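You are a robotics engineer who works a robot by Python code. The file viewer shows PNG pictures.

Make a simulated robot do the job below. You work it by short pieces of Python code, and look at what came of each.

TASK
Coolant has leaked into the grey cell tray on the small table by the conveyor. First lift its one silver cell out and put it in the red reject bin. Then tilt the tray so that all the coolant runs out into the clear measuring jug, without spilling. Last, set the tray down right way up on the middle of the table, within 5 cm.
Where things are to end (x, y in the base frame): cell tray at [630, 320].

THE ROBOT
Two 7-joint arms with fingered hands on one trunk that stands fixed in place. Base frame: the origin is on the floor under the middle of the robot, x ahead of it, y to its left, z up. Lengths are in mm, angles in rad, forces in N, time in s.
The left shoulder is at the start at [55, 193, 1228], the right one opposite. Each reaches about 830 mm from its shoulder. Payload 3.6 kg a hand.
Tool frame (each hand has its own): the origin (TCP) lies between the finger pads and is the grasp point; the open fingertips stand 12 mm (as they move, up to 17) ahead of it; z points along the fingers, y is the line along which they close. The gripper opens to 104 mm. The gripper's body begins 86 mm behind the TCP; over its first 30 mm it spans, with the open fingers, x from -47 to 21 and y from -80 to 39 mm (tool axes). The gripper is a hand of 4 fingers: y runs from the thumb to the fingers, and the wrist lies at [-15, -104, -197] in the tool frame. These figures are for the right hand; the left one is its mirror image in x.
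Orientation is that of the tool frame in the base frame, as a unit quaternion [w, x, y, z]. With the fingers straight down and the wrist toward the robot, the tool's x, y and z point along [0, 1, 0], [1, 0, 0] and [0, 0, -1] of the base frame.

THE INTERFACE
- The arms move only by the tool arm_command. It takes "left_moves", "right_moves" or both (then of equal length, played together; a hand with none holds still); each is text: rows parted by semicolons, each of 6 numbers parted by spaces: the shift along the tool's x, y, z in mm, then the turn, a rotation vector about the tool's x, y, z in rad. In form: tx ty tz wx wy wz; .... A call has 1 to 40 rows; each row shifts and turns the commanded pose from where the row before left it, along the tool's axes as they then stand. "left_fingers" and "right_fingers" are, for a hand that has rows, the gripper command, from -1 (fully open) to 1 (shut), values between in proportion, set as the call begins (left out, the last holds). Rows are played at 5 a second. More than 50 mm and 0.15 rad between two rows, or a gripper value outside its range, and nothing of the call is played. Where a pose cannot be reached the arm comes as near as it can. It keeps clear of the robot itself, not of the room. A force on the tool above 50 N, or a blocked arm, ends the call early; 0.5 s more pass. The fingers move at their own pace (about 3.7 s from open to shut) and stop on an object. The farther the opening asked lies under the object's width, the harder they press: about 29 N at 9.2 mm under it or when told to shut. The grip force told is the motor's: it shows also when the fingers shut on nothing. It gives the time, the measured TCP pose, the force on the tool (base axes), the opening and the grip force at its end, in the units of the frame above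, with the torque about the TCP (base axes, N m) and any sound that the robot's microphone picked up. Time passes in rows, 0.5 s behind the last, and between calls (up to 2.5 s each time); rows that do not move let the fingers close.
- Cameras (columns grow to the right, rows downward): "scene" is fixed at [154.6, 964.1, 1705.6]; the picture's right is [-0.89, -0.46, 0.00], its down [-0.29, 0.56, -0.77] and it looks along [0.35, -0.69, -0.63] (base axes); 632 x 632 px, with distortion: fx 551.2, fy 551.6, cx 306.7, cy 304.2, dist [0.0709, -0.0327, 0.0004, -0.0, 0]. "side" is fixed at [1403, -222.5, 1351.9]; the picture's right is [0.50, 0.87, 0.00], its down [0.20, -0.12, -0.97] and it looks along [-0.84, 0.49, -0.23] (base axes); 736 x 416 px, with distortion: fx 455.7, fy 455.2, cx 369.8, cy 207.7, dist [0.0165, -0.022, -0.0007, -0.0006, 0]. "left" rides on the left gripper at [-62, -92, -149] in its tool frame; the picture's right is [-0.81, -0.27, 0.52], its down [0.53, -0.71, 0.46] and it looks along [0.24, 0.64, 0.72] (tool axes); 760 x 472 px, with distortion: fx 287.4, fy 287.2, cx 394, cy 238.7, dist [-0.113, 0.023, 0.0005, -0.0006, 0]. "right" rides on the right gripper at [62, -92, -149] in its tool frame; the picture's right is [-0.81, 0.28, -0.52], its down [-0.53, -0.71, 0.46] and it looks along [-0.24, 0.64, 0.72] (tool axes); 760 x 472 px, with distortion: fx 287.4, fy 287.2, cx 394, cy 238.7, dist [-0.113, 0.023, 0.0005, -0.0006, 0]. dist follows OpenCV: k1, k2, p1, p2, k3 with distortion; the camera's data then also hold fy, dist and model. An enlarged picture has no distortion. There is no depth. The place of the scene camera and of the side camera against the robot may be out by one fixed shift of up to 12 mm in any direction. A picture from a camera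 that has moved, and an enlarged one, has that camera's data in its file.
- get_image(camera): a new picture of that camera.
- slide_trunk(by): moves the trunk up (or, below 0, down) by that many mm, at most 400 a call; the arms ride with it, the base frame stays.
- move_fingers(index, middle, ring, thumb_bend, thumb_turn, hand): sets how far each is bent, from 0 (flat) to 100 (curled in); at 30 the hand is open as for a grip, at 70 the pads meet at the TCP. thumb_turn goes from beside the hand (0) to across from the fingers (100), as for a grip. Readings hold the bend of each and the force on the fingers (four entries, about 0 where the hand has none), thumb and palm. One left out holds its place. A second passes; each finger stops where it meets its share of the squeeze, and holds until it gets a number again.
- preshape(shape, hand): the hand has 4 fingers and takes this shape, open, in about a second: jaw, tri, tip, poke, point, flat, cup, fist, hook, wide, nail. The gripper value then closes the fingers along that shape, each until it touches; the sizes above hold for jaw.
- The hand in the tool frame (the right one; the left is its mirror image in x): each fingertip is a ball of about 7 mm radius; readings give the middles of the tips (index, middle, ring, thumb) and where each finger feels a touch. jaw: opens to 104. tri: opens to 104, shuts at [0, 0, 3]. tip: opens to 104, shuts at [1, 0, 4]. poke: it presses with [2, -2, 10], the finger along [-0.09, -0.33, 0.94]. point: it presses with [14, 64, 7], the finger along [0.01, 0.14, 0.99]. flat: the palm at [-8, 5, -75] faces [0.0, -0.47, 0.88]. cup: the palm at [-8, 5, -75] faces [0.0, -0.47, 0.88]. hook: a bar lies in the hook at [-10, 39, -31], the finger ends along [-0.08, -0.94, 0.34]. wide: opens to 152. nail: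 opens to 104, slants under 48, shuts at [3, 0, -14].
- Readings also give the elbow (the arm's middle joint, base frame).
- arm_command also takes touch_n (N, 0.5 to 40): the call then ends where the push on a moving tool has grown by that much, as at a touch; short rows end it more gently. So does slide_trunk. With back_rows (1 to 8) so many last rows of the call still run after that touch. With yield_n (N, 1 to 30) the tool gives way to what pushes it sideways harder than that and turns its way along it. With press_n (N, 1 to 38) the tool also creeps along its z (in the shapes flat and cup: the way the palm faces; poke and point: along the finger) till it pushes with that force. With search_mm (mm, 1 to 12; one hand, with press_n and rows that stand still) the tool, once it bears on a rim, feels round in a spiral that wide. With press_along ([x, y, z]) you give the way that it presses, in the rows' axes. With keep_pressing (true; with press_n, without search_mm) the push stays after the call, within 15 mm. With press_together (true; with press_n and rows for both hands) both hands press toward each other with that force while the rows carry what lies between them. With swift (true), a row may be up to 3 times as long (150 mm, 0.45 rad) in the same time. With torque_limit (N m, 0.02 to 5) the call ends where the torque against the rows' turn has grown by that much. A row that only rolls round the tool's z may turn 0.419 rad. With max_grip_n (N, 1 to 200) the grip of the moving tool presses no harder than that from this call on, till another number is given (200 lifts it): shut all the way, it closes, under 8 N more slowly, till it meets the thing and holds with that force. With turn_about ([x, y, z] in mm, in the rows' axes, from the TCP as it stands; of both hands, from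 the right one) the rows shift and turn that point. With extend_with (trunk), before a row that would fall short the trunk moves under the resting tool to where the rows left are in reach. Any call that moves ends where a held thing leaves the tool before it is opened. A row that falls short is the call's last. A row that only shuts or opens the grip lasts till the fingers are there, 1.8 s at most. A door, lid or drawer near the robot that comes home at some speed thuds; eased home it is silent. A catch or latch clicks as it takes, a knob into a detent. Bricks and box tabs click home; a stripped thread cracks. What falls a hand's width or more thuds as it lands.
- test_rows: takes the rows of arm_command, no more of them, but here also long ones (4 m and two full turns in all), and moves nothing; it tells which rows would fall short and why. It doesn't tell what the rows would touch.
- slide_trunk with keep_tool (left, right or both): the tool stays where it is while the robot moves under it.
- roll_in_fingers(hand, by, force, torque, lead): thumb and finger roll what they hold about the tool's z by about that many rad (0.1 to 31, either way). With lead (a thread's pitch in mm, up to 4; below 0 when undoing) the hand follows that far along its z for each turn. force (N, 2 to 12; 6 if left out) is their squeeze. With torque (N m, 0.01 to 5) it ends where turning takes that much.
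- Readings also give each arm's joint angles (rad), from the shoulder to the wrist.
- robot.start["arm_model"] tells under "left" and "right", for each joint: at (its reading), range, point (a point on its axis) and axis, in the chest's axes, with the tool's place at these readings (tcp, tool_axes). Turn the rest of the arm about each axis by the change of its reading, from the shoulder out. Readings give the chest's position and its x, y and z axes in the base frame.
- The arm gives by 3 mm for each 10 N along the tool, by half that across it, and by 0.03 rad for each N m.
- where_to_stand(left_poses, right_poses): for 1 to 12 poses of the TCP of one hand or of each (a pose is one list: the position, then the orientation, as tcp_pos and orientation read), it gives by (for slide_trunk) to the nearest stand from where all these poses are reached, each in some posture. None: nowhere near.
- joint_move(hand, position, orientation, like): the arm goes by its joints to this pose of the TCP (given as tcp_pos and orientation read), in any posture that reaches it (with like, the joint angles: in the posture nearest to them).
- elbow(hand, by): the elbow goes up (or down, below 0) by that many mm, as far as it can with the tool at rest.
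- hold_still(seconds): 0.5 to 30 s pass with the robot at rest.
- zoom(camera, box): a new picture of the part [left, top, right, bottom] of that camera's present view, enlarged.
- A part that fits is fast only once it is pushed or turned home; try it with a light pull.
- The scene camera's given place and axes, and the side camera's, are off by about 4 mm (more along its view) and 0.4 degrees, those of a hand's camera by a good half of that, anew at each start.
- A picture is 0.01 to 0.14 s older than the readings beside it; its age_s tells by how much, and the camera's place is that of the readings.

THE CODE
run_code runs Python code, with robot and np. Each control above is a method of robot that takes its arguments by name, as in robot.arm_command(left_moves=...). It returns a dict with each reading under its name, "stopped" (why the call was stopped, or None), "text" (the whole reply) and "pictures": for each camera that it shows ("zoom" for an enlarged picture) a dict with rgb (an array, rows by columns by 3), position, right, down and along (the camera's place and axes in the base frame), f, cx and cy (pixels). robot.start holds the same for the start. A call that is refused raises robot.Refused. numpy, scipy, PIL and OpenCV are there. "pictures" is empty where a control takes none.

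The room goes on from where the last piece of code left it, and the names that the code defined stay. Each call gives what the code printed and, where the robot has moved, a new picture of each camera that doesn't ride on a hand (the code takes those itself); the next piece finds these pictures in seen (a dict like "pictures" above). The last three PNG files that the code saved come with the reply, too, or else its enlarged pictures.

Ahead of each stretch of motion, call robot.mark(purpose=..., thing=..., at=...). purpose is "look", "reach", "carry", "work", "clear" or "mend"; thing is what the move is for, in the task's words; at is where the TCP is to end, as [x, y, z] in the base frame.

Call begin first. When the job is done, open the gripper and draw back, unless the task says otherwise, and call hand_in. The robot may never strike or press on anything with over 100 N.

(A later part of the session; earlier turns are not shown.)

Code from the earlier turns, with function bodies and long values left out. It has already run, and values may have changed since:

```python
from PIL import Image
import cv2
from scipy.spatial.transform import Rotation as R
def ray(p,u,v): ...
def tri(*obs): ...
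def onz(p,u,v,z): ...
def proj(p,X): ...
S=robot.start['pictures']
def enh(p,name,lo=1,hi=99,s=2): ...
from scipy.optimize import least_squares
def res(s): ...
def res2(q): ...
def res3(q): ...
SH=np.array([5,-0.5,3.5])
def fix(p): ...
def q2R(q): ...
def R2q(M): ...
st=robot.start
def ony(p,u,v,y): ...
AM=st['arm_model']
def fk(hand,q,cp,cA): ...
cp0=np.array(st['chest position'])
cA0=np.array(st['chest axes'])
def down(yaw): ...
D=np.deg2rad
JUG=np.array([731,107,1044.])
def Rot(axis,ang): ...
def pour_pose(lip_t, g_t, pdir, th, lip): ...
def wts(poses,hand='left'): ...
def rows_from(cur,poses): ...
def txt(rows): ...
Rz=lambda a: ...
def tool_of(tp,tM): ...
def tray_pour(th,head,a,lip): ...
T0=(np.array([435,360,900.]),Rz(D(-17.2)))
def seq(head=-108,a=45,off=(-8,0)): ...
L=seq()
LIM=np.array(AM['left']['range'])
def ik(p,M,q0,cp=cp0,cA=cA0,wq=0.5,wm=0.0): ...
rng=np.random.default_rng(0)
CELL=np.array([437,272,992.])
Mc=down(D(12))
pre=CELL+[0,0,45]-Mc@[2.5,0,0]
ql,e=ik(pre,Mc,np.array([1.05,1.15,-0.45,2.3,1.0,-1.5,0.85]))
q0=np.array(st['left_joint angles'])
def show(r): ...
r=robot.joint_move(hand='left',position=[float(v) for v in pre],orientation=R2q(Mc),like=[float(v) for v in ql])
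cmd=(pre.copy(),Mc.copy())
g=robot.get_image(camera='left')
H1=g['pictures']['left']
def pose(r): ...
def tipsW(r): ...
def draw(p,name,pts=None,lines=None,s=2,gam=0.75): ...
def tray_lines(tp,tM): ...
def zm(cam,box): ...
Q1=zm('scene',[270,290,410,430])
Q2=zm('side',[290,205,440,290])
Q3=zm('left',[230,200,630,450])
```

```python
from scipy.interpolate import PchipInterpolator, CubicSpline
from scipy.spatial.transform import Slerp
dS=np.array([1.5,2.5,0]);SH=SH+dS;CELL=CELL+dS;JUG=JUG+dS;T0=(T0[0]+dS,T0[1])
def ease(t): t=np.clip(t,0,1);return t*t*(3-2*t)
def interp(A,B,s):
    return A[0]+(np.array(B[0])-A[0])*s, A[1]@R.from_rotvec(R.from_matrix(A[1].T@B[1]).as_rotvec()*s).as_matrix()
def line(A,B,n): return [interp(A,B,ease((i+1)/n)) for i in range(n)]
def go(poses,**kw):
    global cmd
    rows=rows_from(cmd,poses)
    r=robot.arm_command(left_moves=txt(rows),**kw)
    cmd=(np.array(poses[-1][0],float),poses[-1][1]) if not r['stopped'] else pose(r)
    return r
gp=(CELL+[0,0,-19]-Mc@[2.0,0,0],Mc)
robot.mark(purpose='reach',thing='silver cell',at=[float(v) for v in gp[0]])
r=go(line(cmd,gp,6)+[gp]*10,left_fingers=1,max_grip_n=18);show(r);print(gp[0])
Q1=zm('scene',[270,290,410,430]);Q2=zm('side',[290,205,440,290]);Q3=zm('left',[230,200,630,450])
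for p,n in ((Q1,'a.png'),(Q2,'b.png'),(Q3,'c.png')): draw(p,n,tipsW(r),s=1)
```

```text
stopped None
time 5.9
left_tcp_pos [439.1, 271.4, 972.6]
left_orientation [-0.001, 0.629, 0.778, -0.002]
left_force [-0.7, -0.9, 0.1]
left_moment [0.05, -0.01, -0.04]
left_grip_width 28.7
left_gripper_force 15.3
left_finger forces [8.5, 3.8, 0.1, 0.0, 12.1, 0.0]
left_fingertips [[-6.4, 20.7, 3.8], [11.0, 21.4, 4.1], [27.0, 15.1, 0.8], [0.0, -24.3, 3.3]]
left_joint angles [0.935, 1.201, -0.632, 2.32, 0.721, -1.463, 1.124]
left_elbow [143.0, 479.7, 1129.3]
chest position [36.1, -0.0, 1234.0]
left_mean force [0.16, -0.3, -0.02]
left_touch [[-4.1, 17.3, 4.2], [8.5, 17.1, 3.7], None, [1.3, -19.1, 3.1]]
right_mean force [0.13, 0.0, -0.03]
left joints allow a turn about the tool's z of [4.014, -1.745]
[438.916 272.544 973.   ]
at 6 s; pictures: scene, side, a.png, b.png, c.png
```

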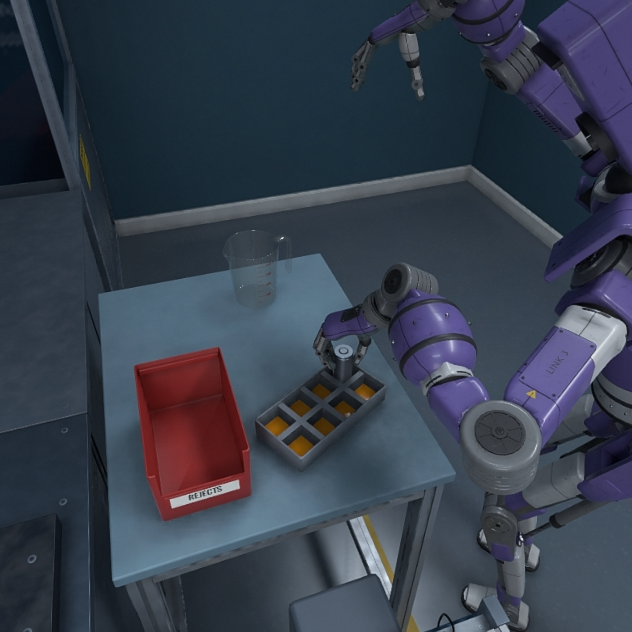

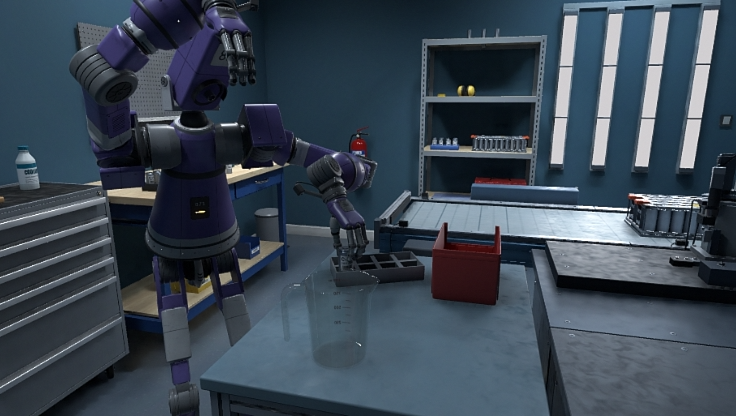

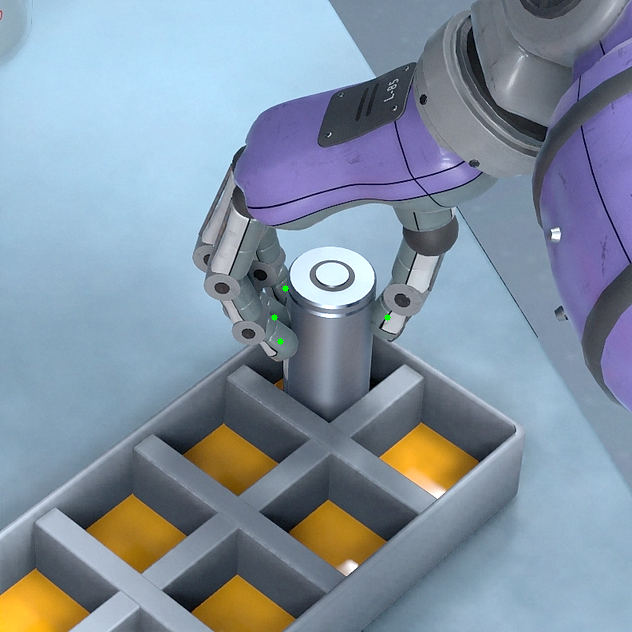

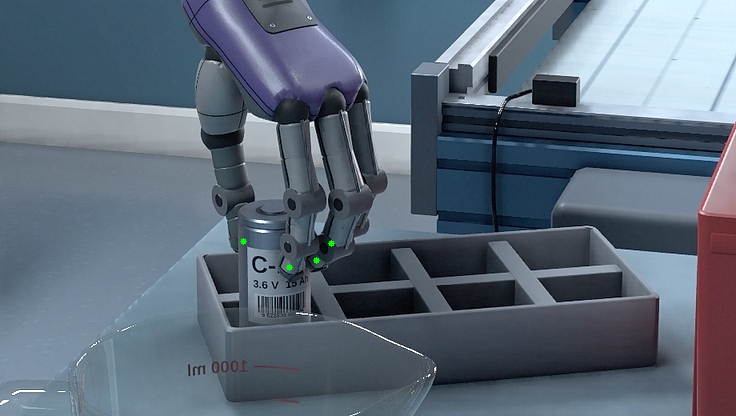

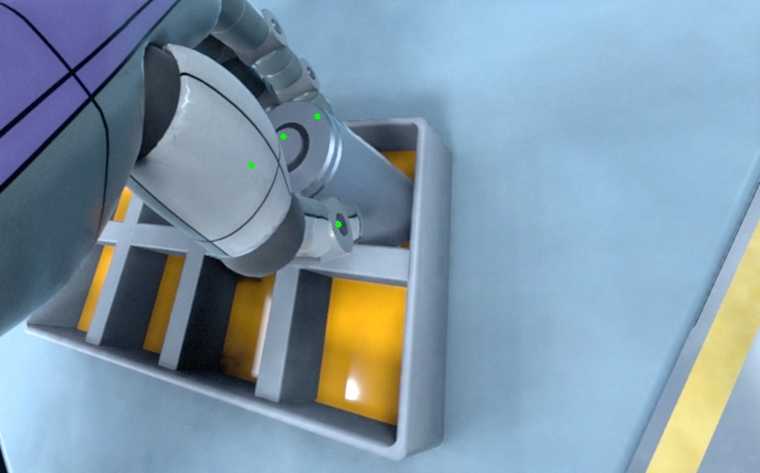

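```python
from scipy.interpolate import BSpline
def trap(t,f=0.3):
    t=np.clip(t,0,1);v=1/(1-f)
    return np.where(t<f,v*t*t/(2*f),np.where(t>1-f,1-v*(1-t)**2/(2*f),v*(t-f/2)))
def curve(A,mids,B,n,r0=0.,r1=1.,f=0.3):
    P=np.array([A[0]]+list(mids)+[B[0]],float);k=min(2,len(P)-1)
    kn=np.r_[[0]*k,np.linspace(0,1,len(P)-k+1),[1]*k];X=BSpline(kn,P,k)(np.linspace(0,1,600))
    s=np.r_[0,np.cumsum(np.linalg.norm(np.diff(X,axis=0),axis=1))];s/=s[-1];out=[]
    for i in range(n):
        u=float(trap((i+1)/n,f));p=np.array([np.interp(u,s,X[:,j]) for j in range(3)])
        out.append((p,interp(A,B,ease((u-r0)/(r1-r0)))[1]))
    return out
BIN=np.array([597.5,532.5]);Mb=down(D(30))
ab=(np.r_[BIN,1115],Mb)
path=curve(cmd,[cmd[0]+[0,0,60],cmd[0]+[0,0,150],[545,445,1135]],ab,15,0.2,1)
print(np.array([p for p,M in path]).round())
print(robot.test_rows(left_moves=txt(rows_from(cmd,path)))['text'])
robot.mark(purpose='carry',thing='silver cell',at=[597.5,532.5,974])
r=go(path);show(r)
Q1=zm('scene',[90,280,350,540]);Q2=zm('side',[350,170,590,306]);Q3=robot.get_image(camera='left')['pictures']['left']
for p,n in ((Q1,'a.png'),(Q2,'b.png'),(Q3,'c.png')): draw(p,n,[np.r_[BIN,903]],s=1)
```

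```text
[[ 439.  273.  978.]
 [ 439.  273.  991.]
 [ 439.  273. 1014.]
 [ 439.  273. 1046.]
 [ 439.  273. 1086.]
 [ 454.  297. 1115.]
 [ 475.  331. 1126.]
 [ 496.  366. 1129.]
 [ 518.  401. 1130.]
 [ 539.  436. 1129.]
 [ 560.  470. 1126.]
 [ 577.  498. 1122.]
 [ 588.  517. 1118.]
 [ 595.  529. 1116.]
 [ 598.  532. 1115.]]
every row is in reach
left fingertips at the last pose, as now bent (base frame): [[619.0, 538.0, 1111.0], [610.0, 552.0, 1111.0], [597.0, 563.0, 1115.0], [577.0, 520.0, 1112.0]]
stopped None
time 9.2
left_tcp_pos [597.2, 532.1, 1117.2]
left_orientation [0.0, 0.501, 0.865, -0.001]
left_force [-0.7, 0.7, -2.8]
left_moment [-0.02, 0.02, -0.01]
left_grip_width 27.5
left_gripper_force 18.2
left_finger forces [11.5, 5.7, 0.0, 0.0, 16.4, 0.0]
left_fingertips [[-4.9, 21.2, 4.0], [12.0, 20.8, 4.5], [27.0, 15.1, 0.8], [0.2, -22.5, 2.8]]
left_joint angles [1.621, 0.958, -0.572, 1.091, 0.768, -1.471, 0.356]
left_elbow [245.4, 439.2, 1185.2]
chest position [36.1, 0.2, 1234.4]
left_touch [[-5.5, 17.5, 4.1], [8.8, 17.3, 4.1], None, [1.8, -19.0, 3.4]]
left joints allow a turn about the tool's z of [0.873, -1.222]
at 9 s; pictures: scene, side, a.png, b.png, c.png
```

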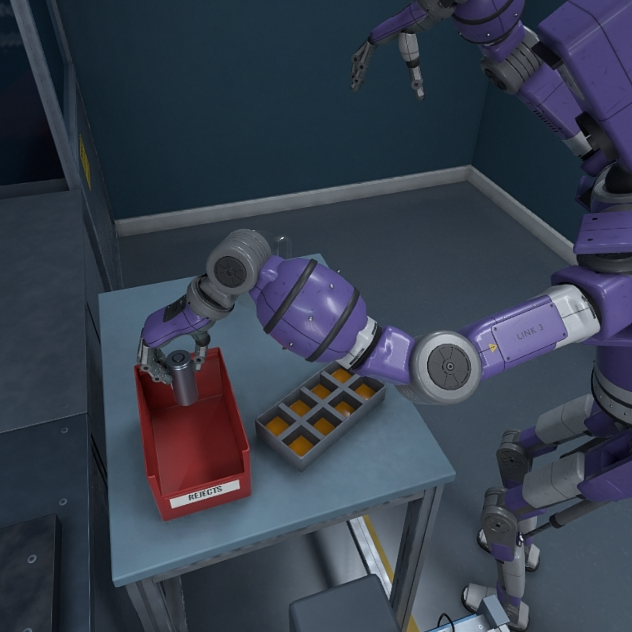

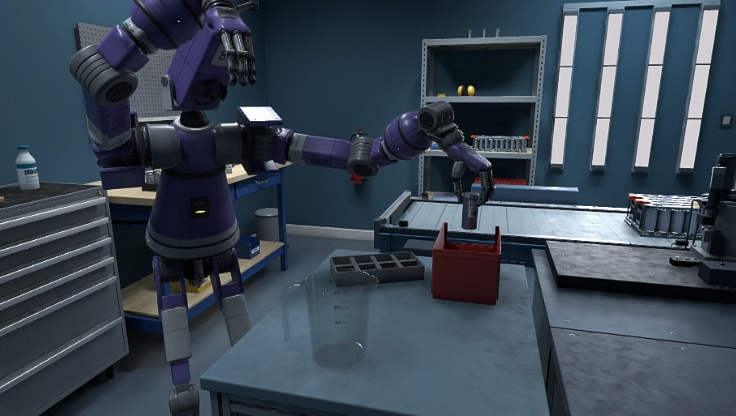

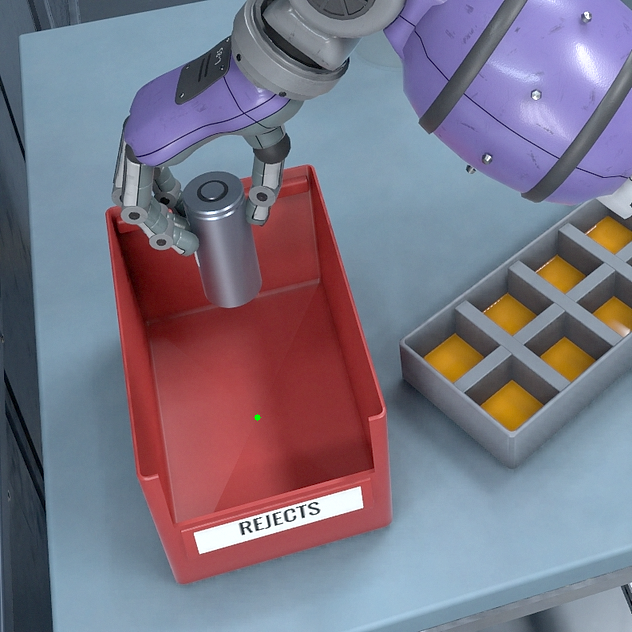

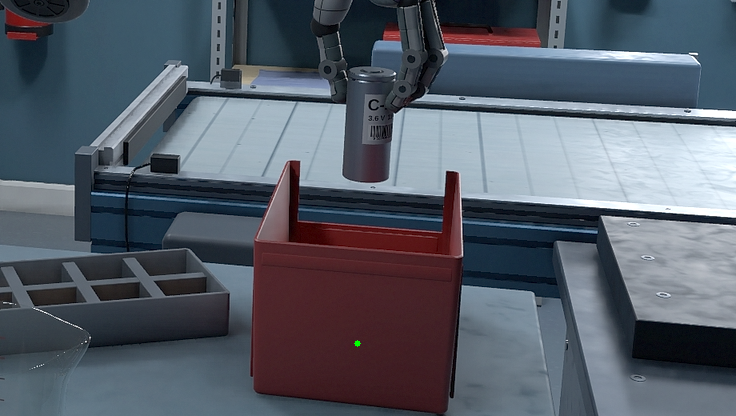

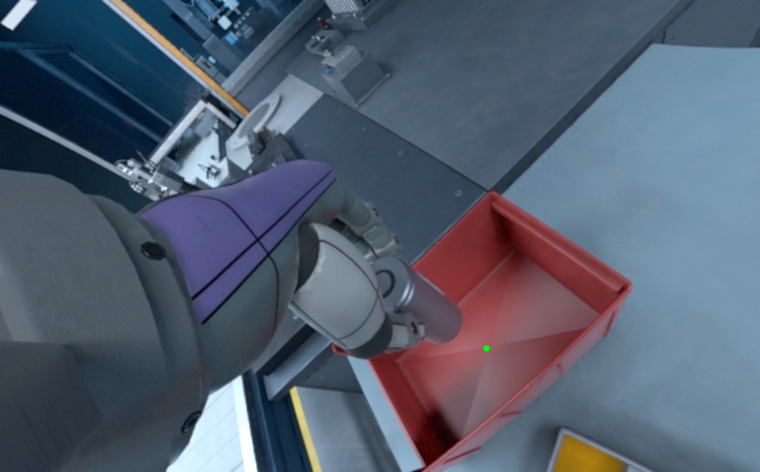

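```python
r=go(line(cmd,(np.r_[BIN,981],Mb),7));print(r['stopped'],r['left_tcp_pos'],r['left_force'])
r=go([(np.r_[BIN,981-3*(i+1)],Mb) for i in range(5)],touch_n=2.5);show(r)
Q3=robot.get_image(camera='left')['pictures']['left'];draw(Q3,'c.png',s=1)
```

```text
None [597.7, 534.0, 980.1] [0.4, 0.6, -1.7]
stopped stopped in row 5 (left hand): the force on the tool changed by as much as was asked; the commanded pose now lies on the row's line, as far along as the tool got
time 12.5
left_tcp_pos [596.7, 532.6, 973.0]
left_orientation [0.0, 0.501, 0.865, 0.0]
left_force [-0.1, -0.4, -2.5]
left_moment [0.04, -0.03, -0.02]
left_grip_width 27.4
left_gripper_force 18.3
left_finger forces [10.9, 5.2, 0.1, 0.1, 16.0, 0.1]
left_fingertips [[-6.7, 21.0, 4.2], [11.3, 21.1, 3.9], [27.0, 15.1, 0.8], [0.2, -22.5, 2.8]]
left_joint angles [1.292, 0.976, -0.576, 1.115, 0.784, -1.169, 0.463]
left_elbow [219.2, 443.3, 1131.4]
chest position [35.9, 0.4, 1237.1]
left_touch [[-6.3, 17.1, 4.2], [9.1, 17.2, 3.9], None, [0.6, -17.7, 2.8]]
left joints allow a turn about the tool's z of [0.873, -1.222]
stopped in row 5 (left hand) the force on the tool changed by as much as was asked; the commanded pose now lies on the row's line, as far along as the tool got
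at 12 s; pictures: scene, side, c.png
```

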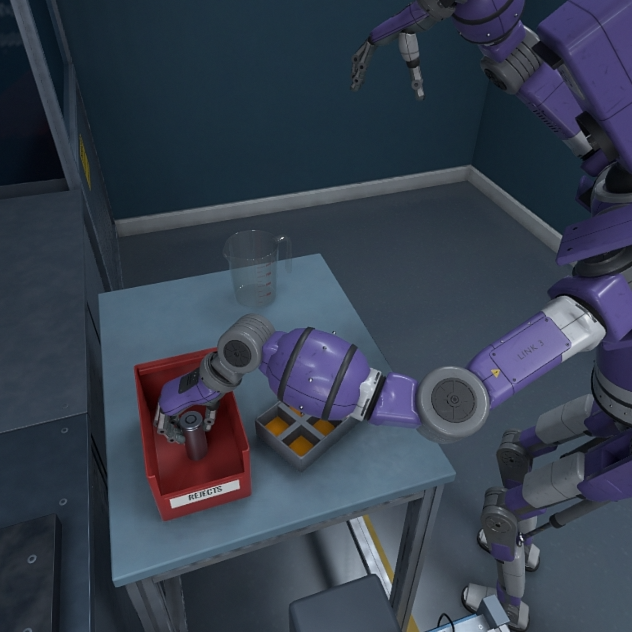

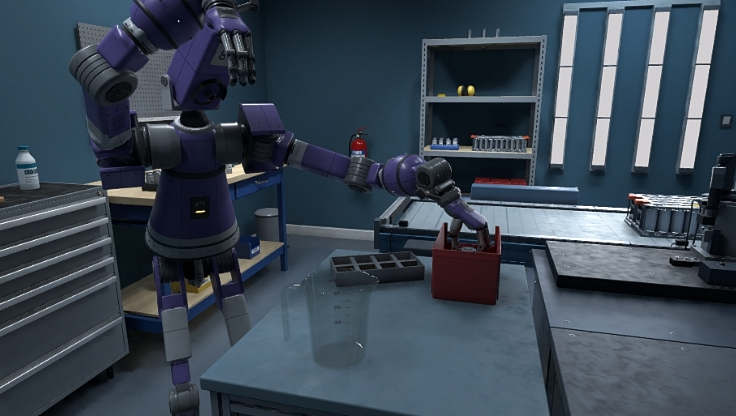

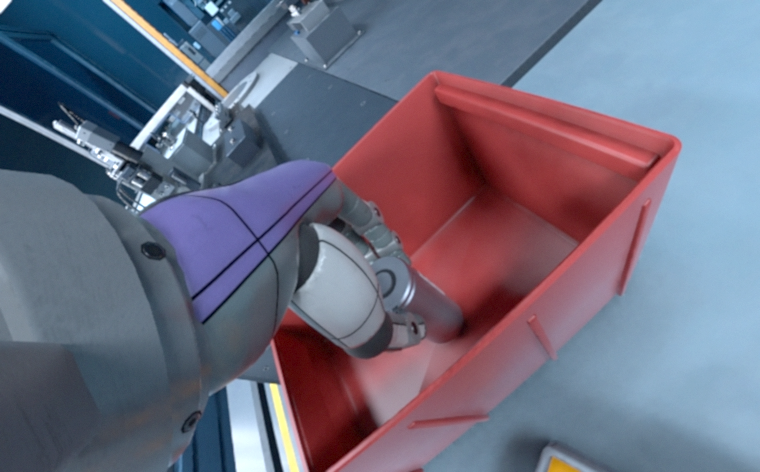

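```python
fv=lambda w:1-2*w/104.
robot.mark(purpose='clear',thing='silver cell',at=[597,532,1060])
c0=(cmd[0]+[0,0,-1.0],cmd[1])
r=go([c0]*4+line(c0,(np.r_[cmd[0][:2],1060],Mb),5),left_fingers=fv(58));print(r['stopped'],r['left_tcp_pos'],cmd[0],r['left_grip_width'],r['left_force'])
g0=tool_of(*T0);pre=(g0[0]+[0,0,45],g0[1])
path=curve(cmd,[[540,470,1068],np.r_[pre[0][:2],1050]],pre,12,0,0.85)
print(np.array([p for p,M in path]).round())
t=robot.test_rows(left_moves=txt(rows_from(cmd,path)))['text'];print(t)
if r['stopped'] is None and 'every row' in t:
    robot.mark(purpose='reach',thing='grey cell tray',at=[float(v) for v in g0[0]])
    r=go(path,left_fingers=fv(86));show(r);print(cmd[0],R2q(cmd[1]))
Q1=zm('scene',[240,310,400,470]);Q2=zm('side',[300,215,440,295]);Q3=zm('left',[230,180,680,460])
for p,n in ((Q1,'a.png'),(Q2,'b.png'),(Q3,'c.png')): draw(p,n,np.vstack([tipsW(r),tipsW(r)-[0,0,30]]),tray_lines(*T0))
```

```text
None [598.7, 533.6, 1060.7] [ 596.7  532.6 1060. ] 58.4 [0.6, -0.1, 0.1]
[[ 593.  529. 1060.]
 [ 583.  518. 1062.]
 [ 567.  499. 1063.]
 [ 546.  472. 1064.]
 [ 525.  443. 1063.]
 [ 505.  413. 1060.]
 [ 486.  382. 1055.]
 [ 469.  355. 1039.]
 [ 458.  338. 1012.]
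 [ 455.  332.  988.]
 [ 454.  331.  973.]
 [ 454.  331.  968.]]
every row is in reach
left fingertips at the last pose, as now bent (base frame): [[488.0, 314.0, 965.0], [493.0, 330.0, 962.0], [499.0, 345.0, 962.0], [420.0, 341.0, 965.0]]
Traceback (most recent call last):
  File "code17", line 12, in <module>
    r=go(path,left_fingers=fv(86));show(r);print(cmd[0],R2q(cmd[1]))
  File "code14", line 12, in go
    r=robot.arm_command(left_moves=txt(rows),**kw)
Refused: row 5 steps farther than a row can; nothing moved
at 15 s; pictures: scene, side
```

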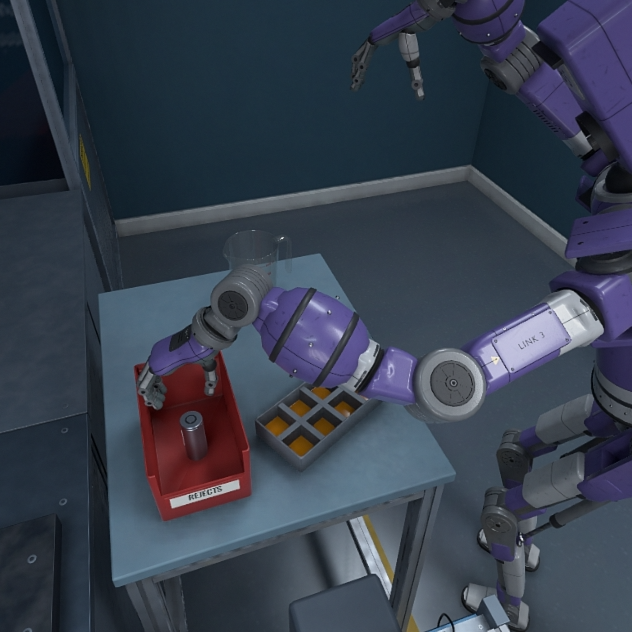

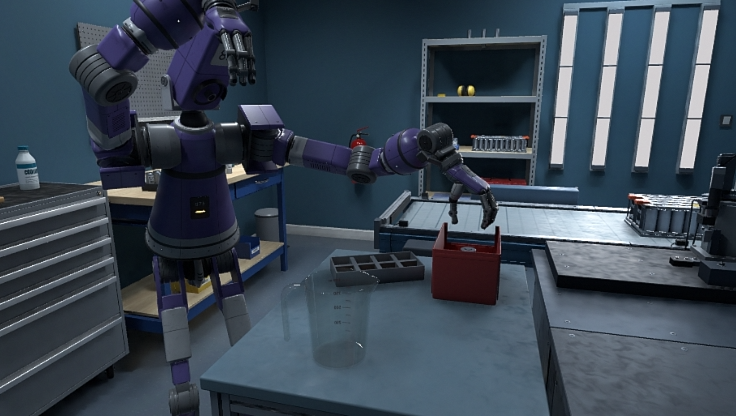

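```python
path=curve(cmd,[[540,470,1068],np.r_[pre[0][:2],1050]],pre,14,0,0.95)
rw=rows_from(cmd,path);print(np.linalg.norm(rw[:,3:],axis=1).max())
robot.mark(purpose='reach',thing='grey cell tray',at=[float(v) for v in g0[0]])
r=go(path,left_fingers=fv(86));show(r);print(cmd[0],R2q(cmd[1]))
Q1=zm('scene',[240,310,400,470]);Q2=zm('side',[300,215,440,295]);Q3=zm('left',[230,180,680,460])
for p,n in ((Q1,'a.png'),(Q2,'b.png'),(Q3,'c.png')): draw(p,n,np.vstack([tipsW(r),tipsW(r)-[0,0,30]]),tray_lines(*T0))
print((tipsW(r)-T0[0])@T0[1])
```

```text
0.1357756862033762
stopped None
time 17.7
left_tcp_pos [457.7, 329.4, 967.3]
left_orientation [0.061, 0.798, 0.593, -0.084]
left_force [0.5, 0.5, -0.4]
left_moment [-0.01, 0.04, 0.0]
left_grip_width 87.1
left_gripper_force 0.0
left_finger forces [0.0, 0.1, 0.0, 0.0, 0.1, 0.1]
left_fingertips [[-6.0, 49.9, 4.3], [11.9, 49.8, 4.1], [27.2, 50.0, -0.3], [0.2, -50.6, 3.1]]
left_joint angles [0.674, 1.415, -0.403, 1.918, 1.52, -0.852, 0.131]
left_elbow [96.5, 499.2, 1179.1]
chest position [35.9, 0.5, 1237.5]
left joints allow a turn about the tool's z of [2.967, -2.793]
[453.945 330.93  968.   ] [0.06202916429068681, 0.8004845049165706, 0.5901680758524437, -0.08413431173127976]
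[[ 79.981 -31.744  64.219]
 [ 79.745 -14.19   60.717]
 [ 79.831   1.69   61.861]
 [-20.562 -26.166  64.34 ]]
at 18 s; pictures: scene, side, a.png, b.png, c.png
```

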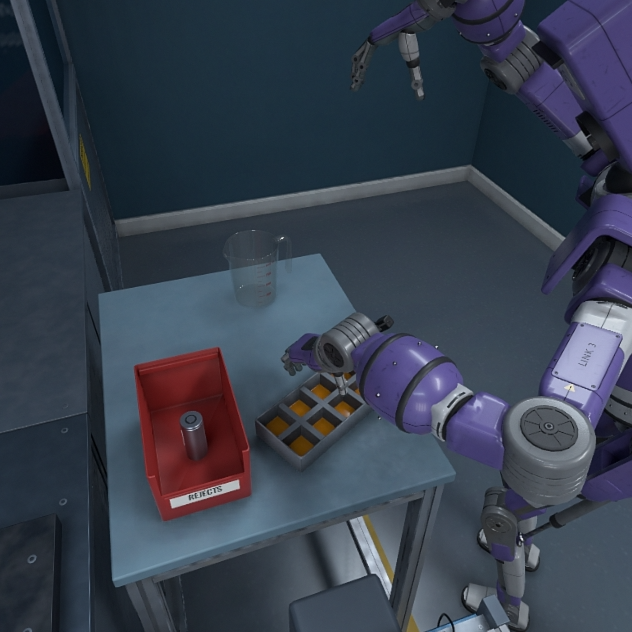

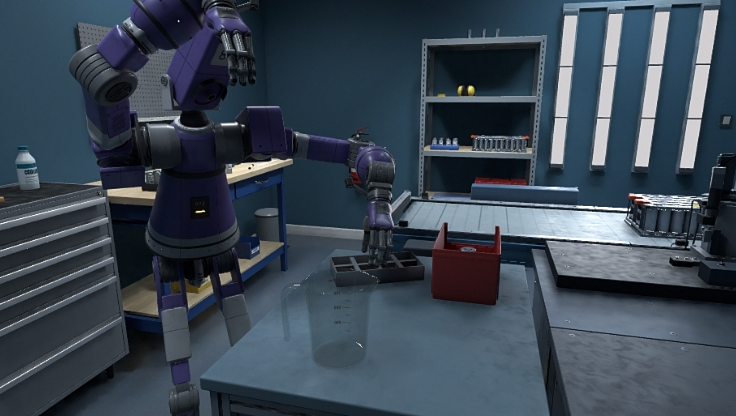

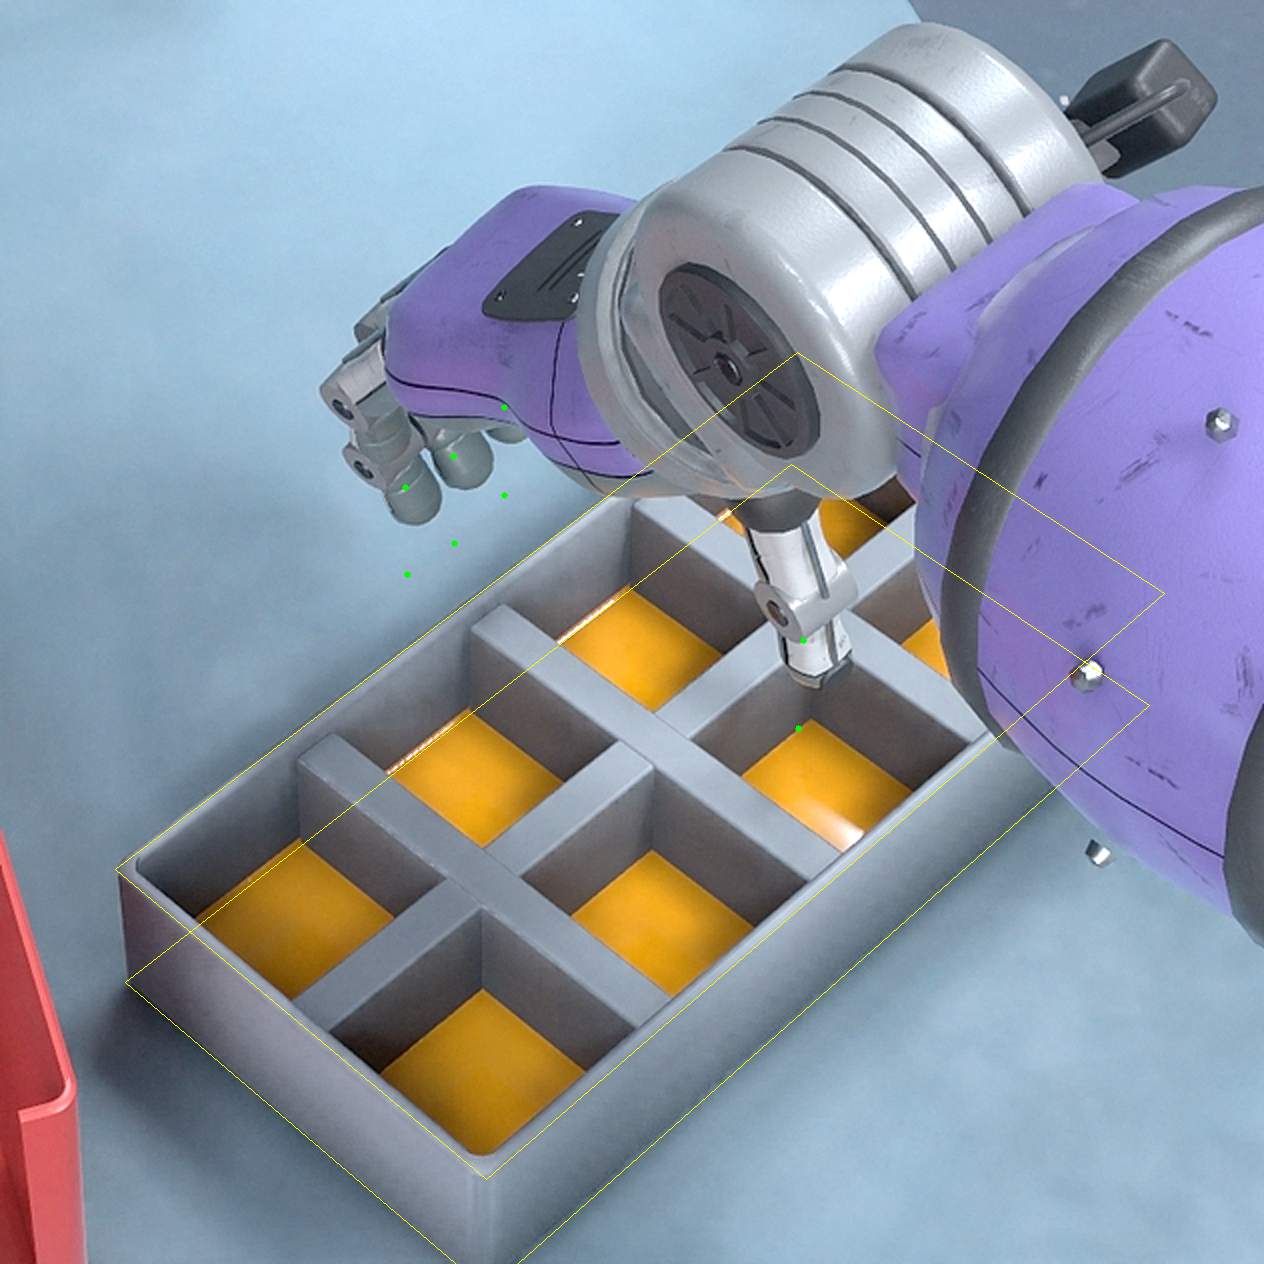

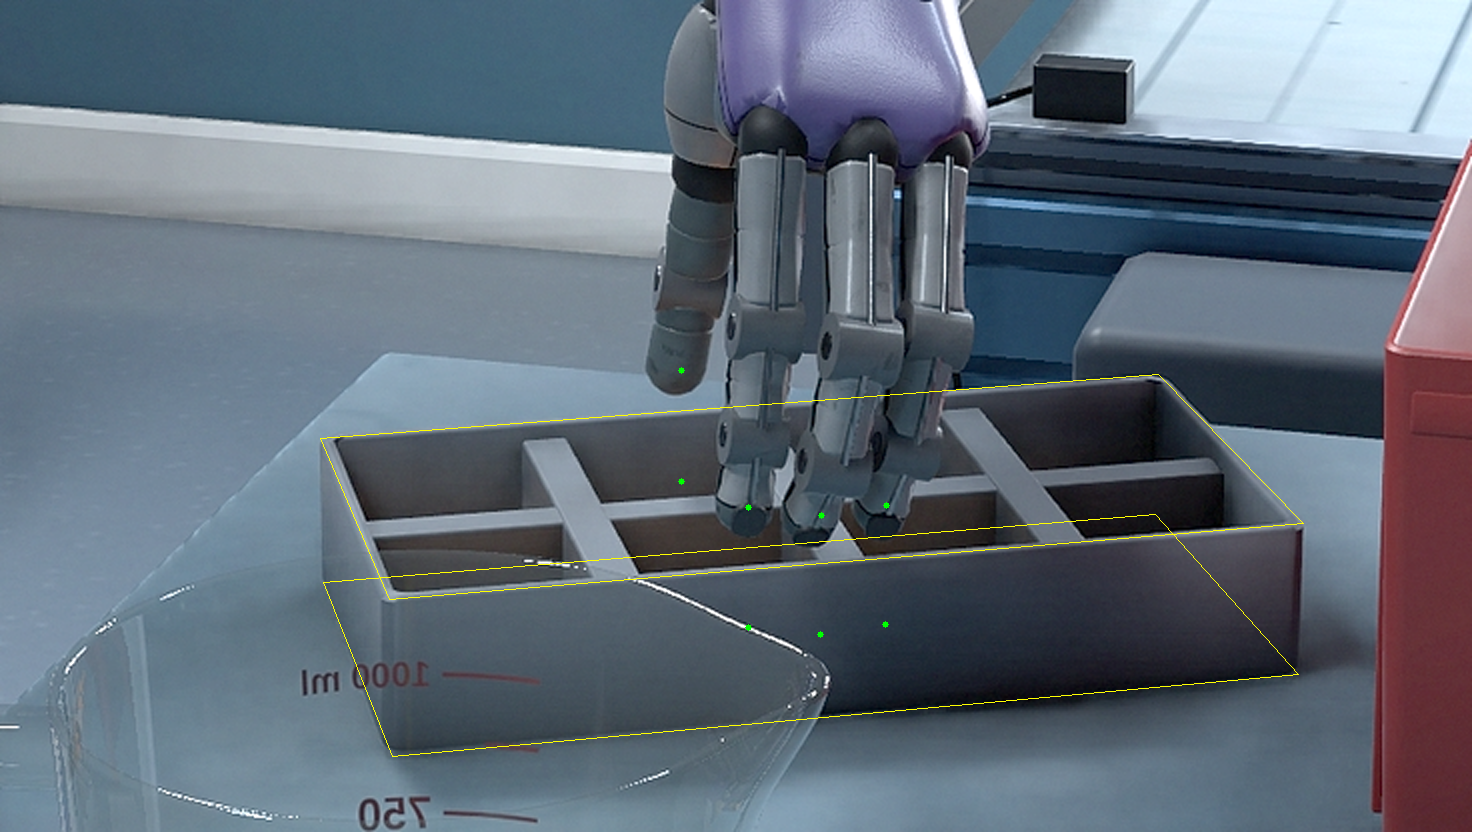

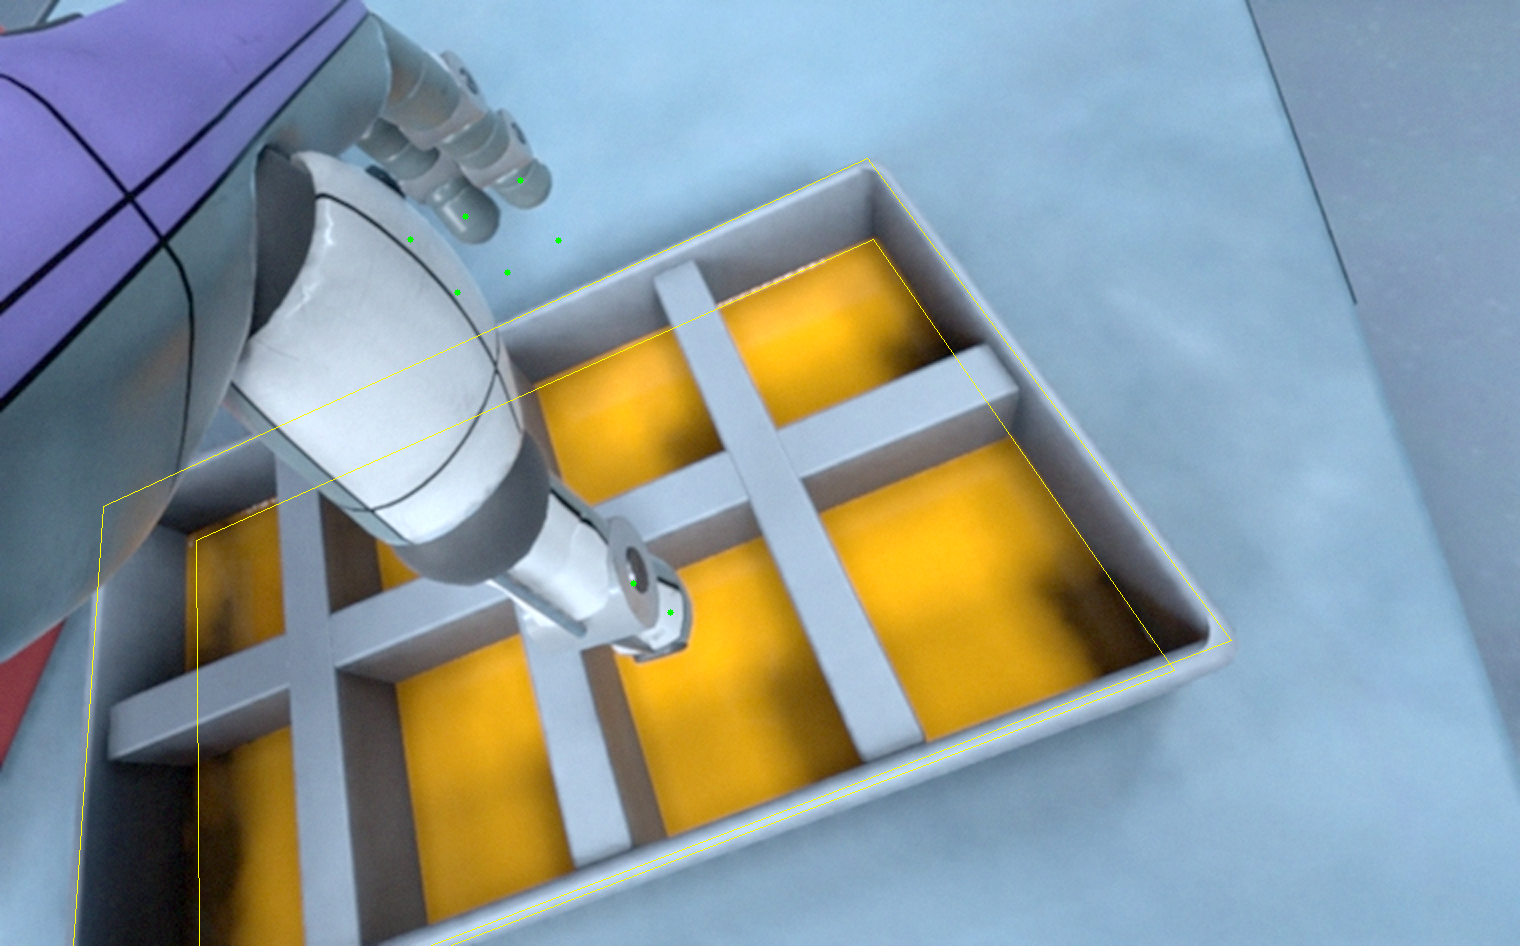

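```python
g=robot.get_image(camera='left');print(g['text'][:900])
CAMT=(np.array(S['left']['position'])-np.array(st['left_tcp_pos']))@q2R(st['left_orientation'])
print(CAMT, g['pictures']['left']['position']-cmd[1]@CAMT, cmd[0])
print(robot.test_rows(left_moves='0 0 0 0 0 0')['text']); print(tipsW(r)); print(cmd[0]+np.array(r['left_fingertips'])@cmd[1].T)
print(robot.test_rows(left_moves=txt(rows_from(cmd,seq()[7:])))['text'])
```

```text
taken
[ -62.   -93.1 -148.4] [456.846 329.628 967.952] [453.945 330.93  968.   ]
every row is in reach
left fingertips at the last pose, as now bent (base frame): [[501.0, 309.0, 965.0], [506.0, 325.0, 962.0], [511.0, 341.0, 962.0], [407.0, 345.0, 965.0]]
[[503.517 308.524 964.219]
 [508.482 325.363 960.717]
 [513.261 340.507 961.861]
 [409.12  343.585 964.34 ]]
[[499.613 309.713 965.041]
 [504.707 326.508 961.515]
 [509.594 341.62  962.638]
 [405.475 345.464 964.926]]
every row is in reach
left fingertips at the last pose, as now bent (base frame): [[658.0, 217.0, 920.0], [670.0, 228.0, 917.0], [682.0, 240.0, 917.0], [592.0, 293.0, 920.0]]
at 18 s; pictures: scene, side
```

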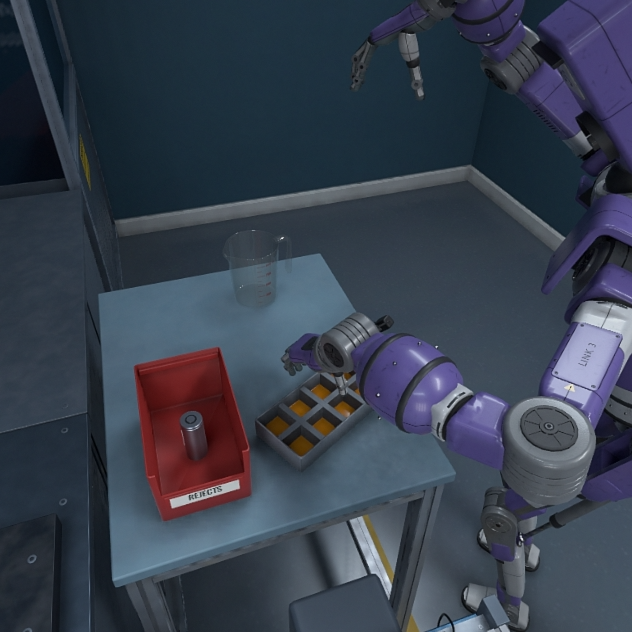

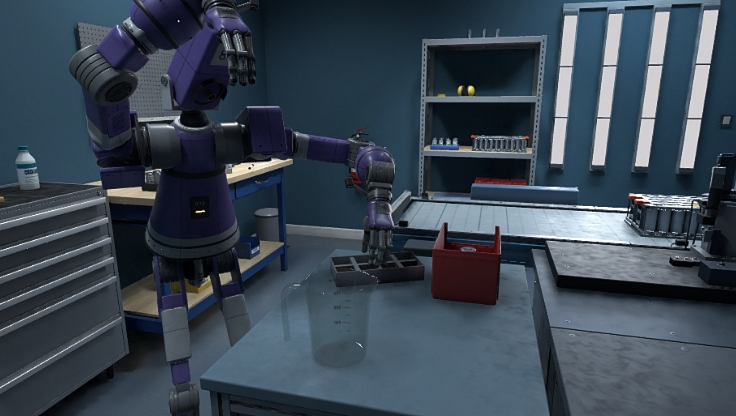

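```python
cmd=(cmd[0]+[1.4,-0.6,0],cmd[1])
gg=(g0[0]+[0,0,0.5],g0[1])
r=go(line(cmd,gg,5),left_fingers=fv(80));print(r['stopped'],r['left_tcp_pos'],r['left_force'],r['left_finger forces'])
if r['stopped'] is None and max(r['left_finger forces'])<1.5:
    r=go([gg]*6,left_fingers=1,max_grip_n=200)
show(r);print((tipsW(r)-T0[0])@T0[1]);rg=r
Q1=zm('scene',[240,310,400,470]);Q2=zm('side',[300,215,440,295]);Q3=zm('left',[230,180,680,460])
for p,n in ((Q1,'a.png'),(Q2,'b.png'),(Q3,'c.png')): draw(p,n,tipsW(r),tray_lines(*T0),s=1)
HG=Q3
```

```text
None [454.4, 330.9, 923.9] [-0.4, -0.1, 0.5] [0.0, 0.1, 0.1, 0.0, 0.0, 0.0]
stopped None
time 21.5
left_tcp_pos [454.4, 331.1, 923.8]
left_orientation [0.062, 0.799, 0.592, -0.085]
left_force [0.1, 0.3, -0.1]
left_moment [-0.02, 0.01, -0.04]
left_grip_width 53.3
left_gripper_force 28.8
left_finger forces [16.4, 7.5, 3.8, 0.0, 27.9, 0.0]
left_fingertips [[-5.8, 35.1, 3.7], [10.9, 35.5, 4.1], [27.9, 36.3, 0.1], [-1.0, -38.6, 3.3]]
left_joint angles [0.614, 1.365, -0.442, 1.873, 1.47, -0.773, 0.089]
left_elbow [98.5, 497.3, 1161.9]
chest position [35.7, 0.5, 1237.5]
left_mean force [0.24, 0.15, 0.07]
left_touch [[-6.6, 31.0, 4.2], [11.3, 30.8, 3.5], [27.7, 31.5, -0.4], [-0.6, -34.5, 2.8]]
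right_mean force [-0.08, 0.02, 0.06]
left joints allow a turn about the tool's z of [2.967, -2.793]
[[ 61.51  -30.988  21.341]
 [ 61.83  -14.74   17.454]
 [ 62.55    2.724  17.807]
 [-12.212 -26.547  20.843]]
at 22 s; pictures: scene, side, a.png, b.png, c.png
```

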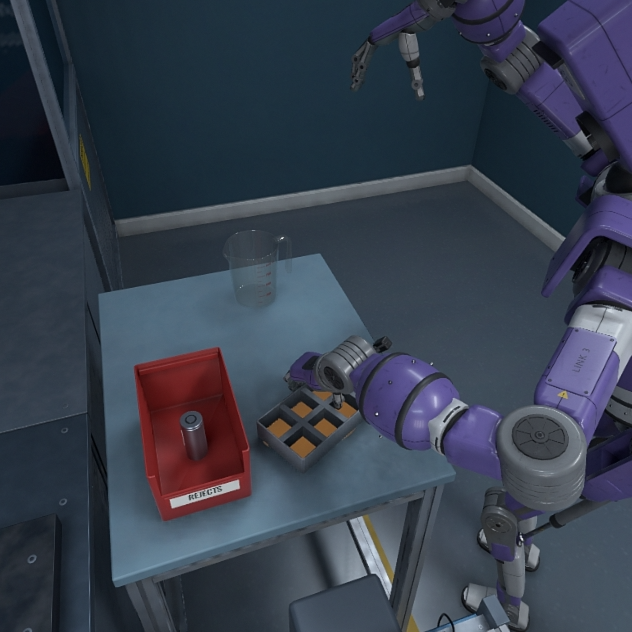

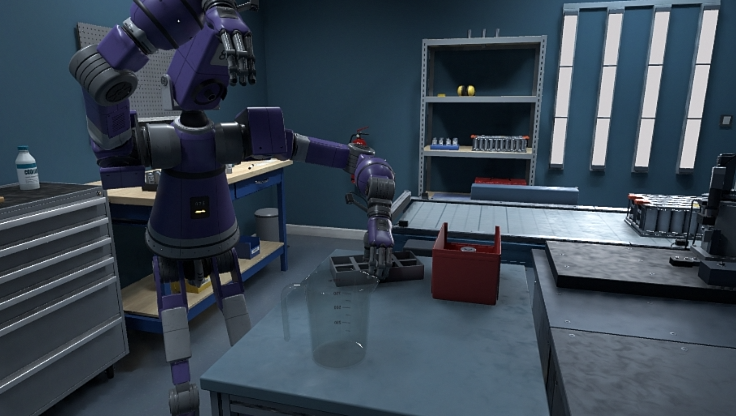

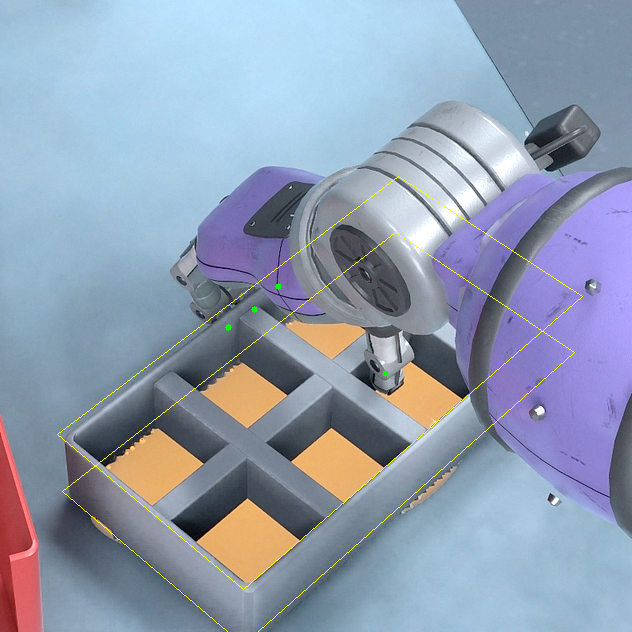

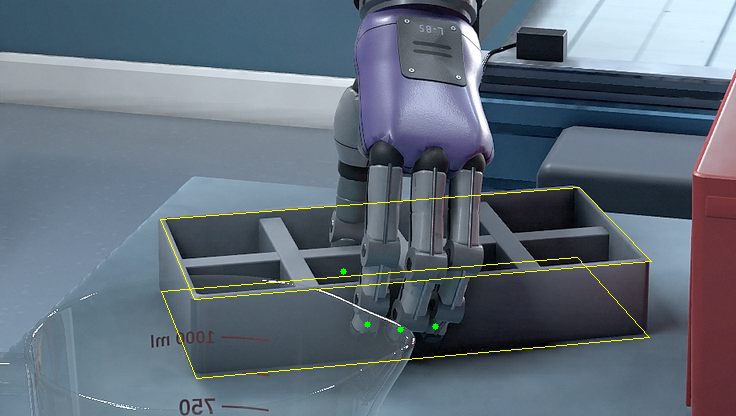

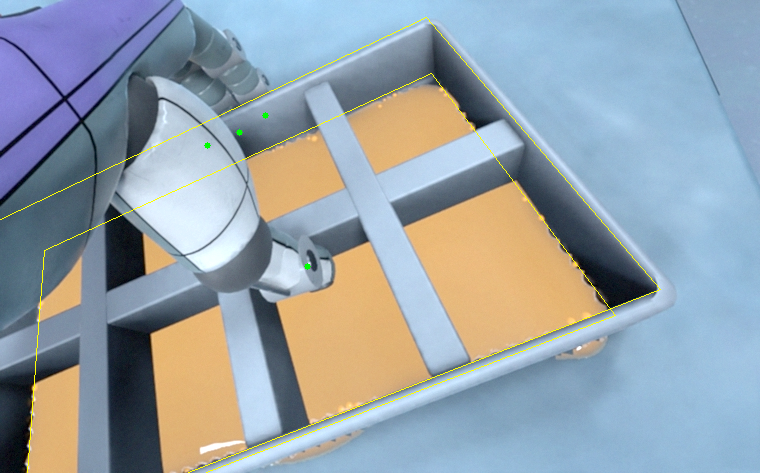

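```python
Q1=zm('scene',[250,380,370,480]);Q3=zm('left',[360,320,640,470]);Q2=robot.zoom(camera='right',box=[0,225,250,400])['pictures']['zoom']
for p,n in ((Q1,'a.png'),(Q2,'b.png'),(Q3,'c.png')): draw(p,n,s=2)
```

```text
at 22 s; pictures: a.png, b.png, c.png
```

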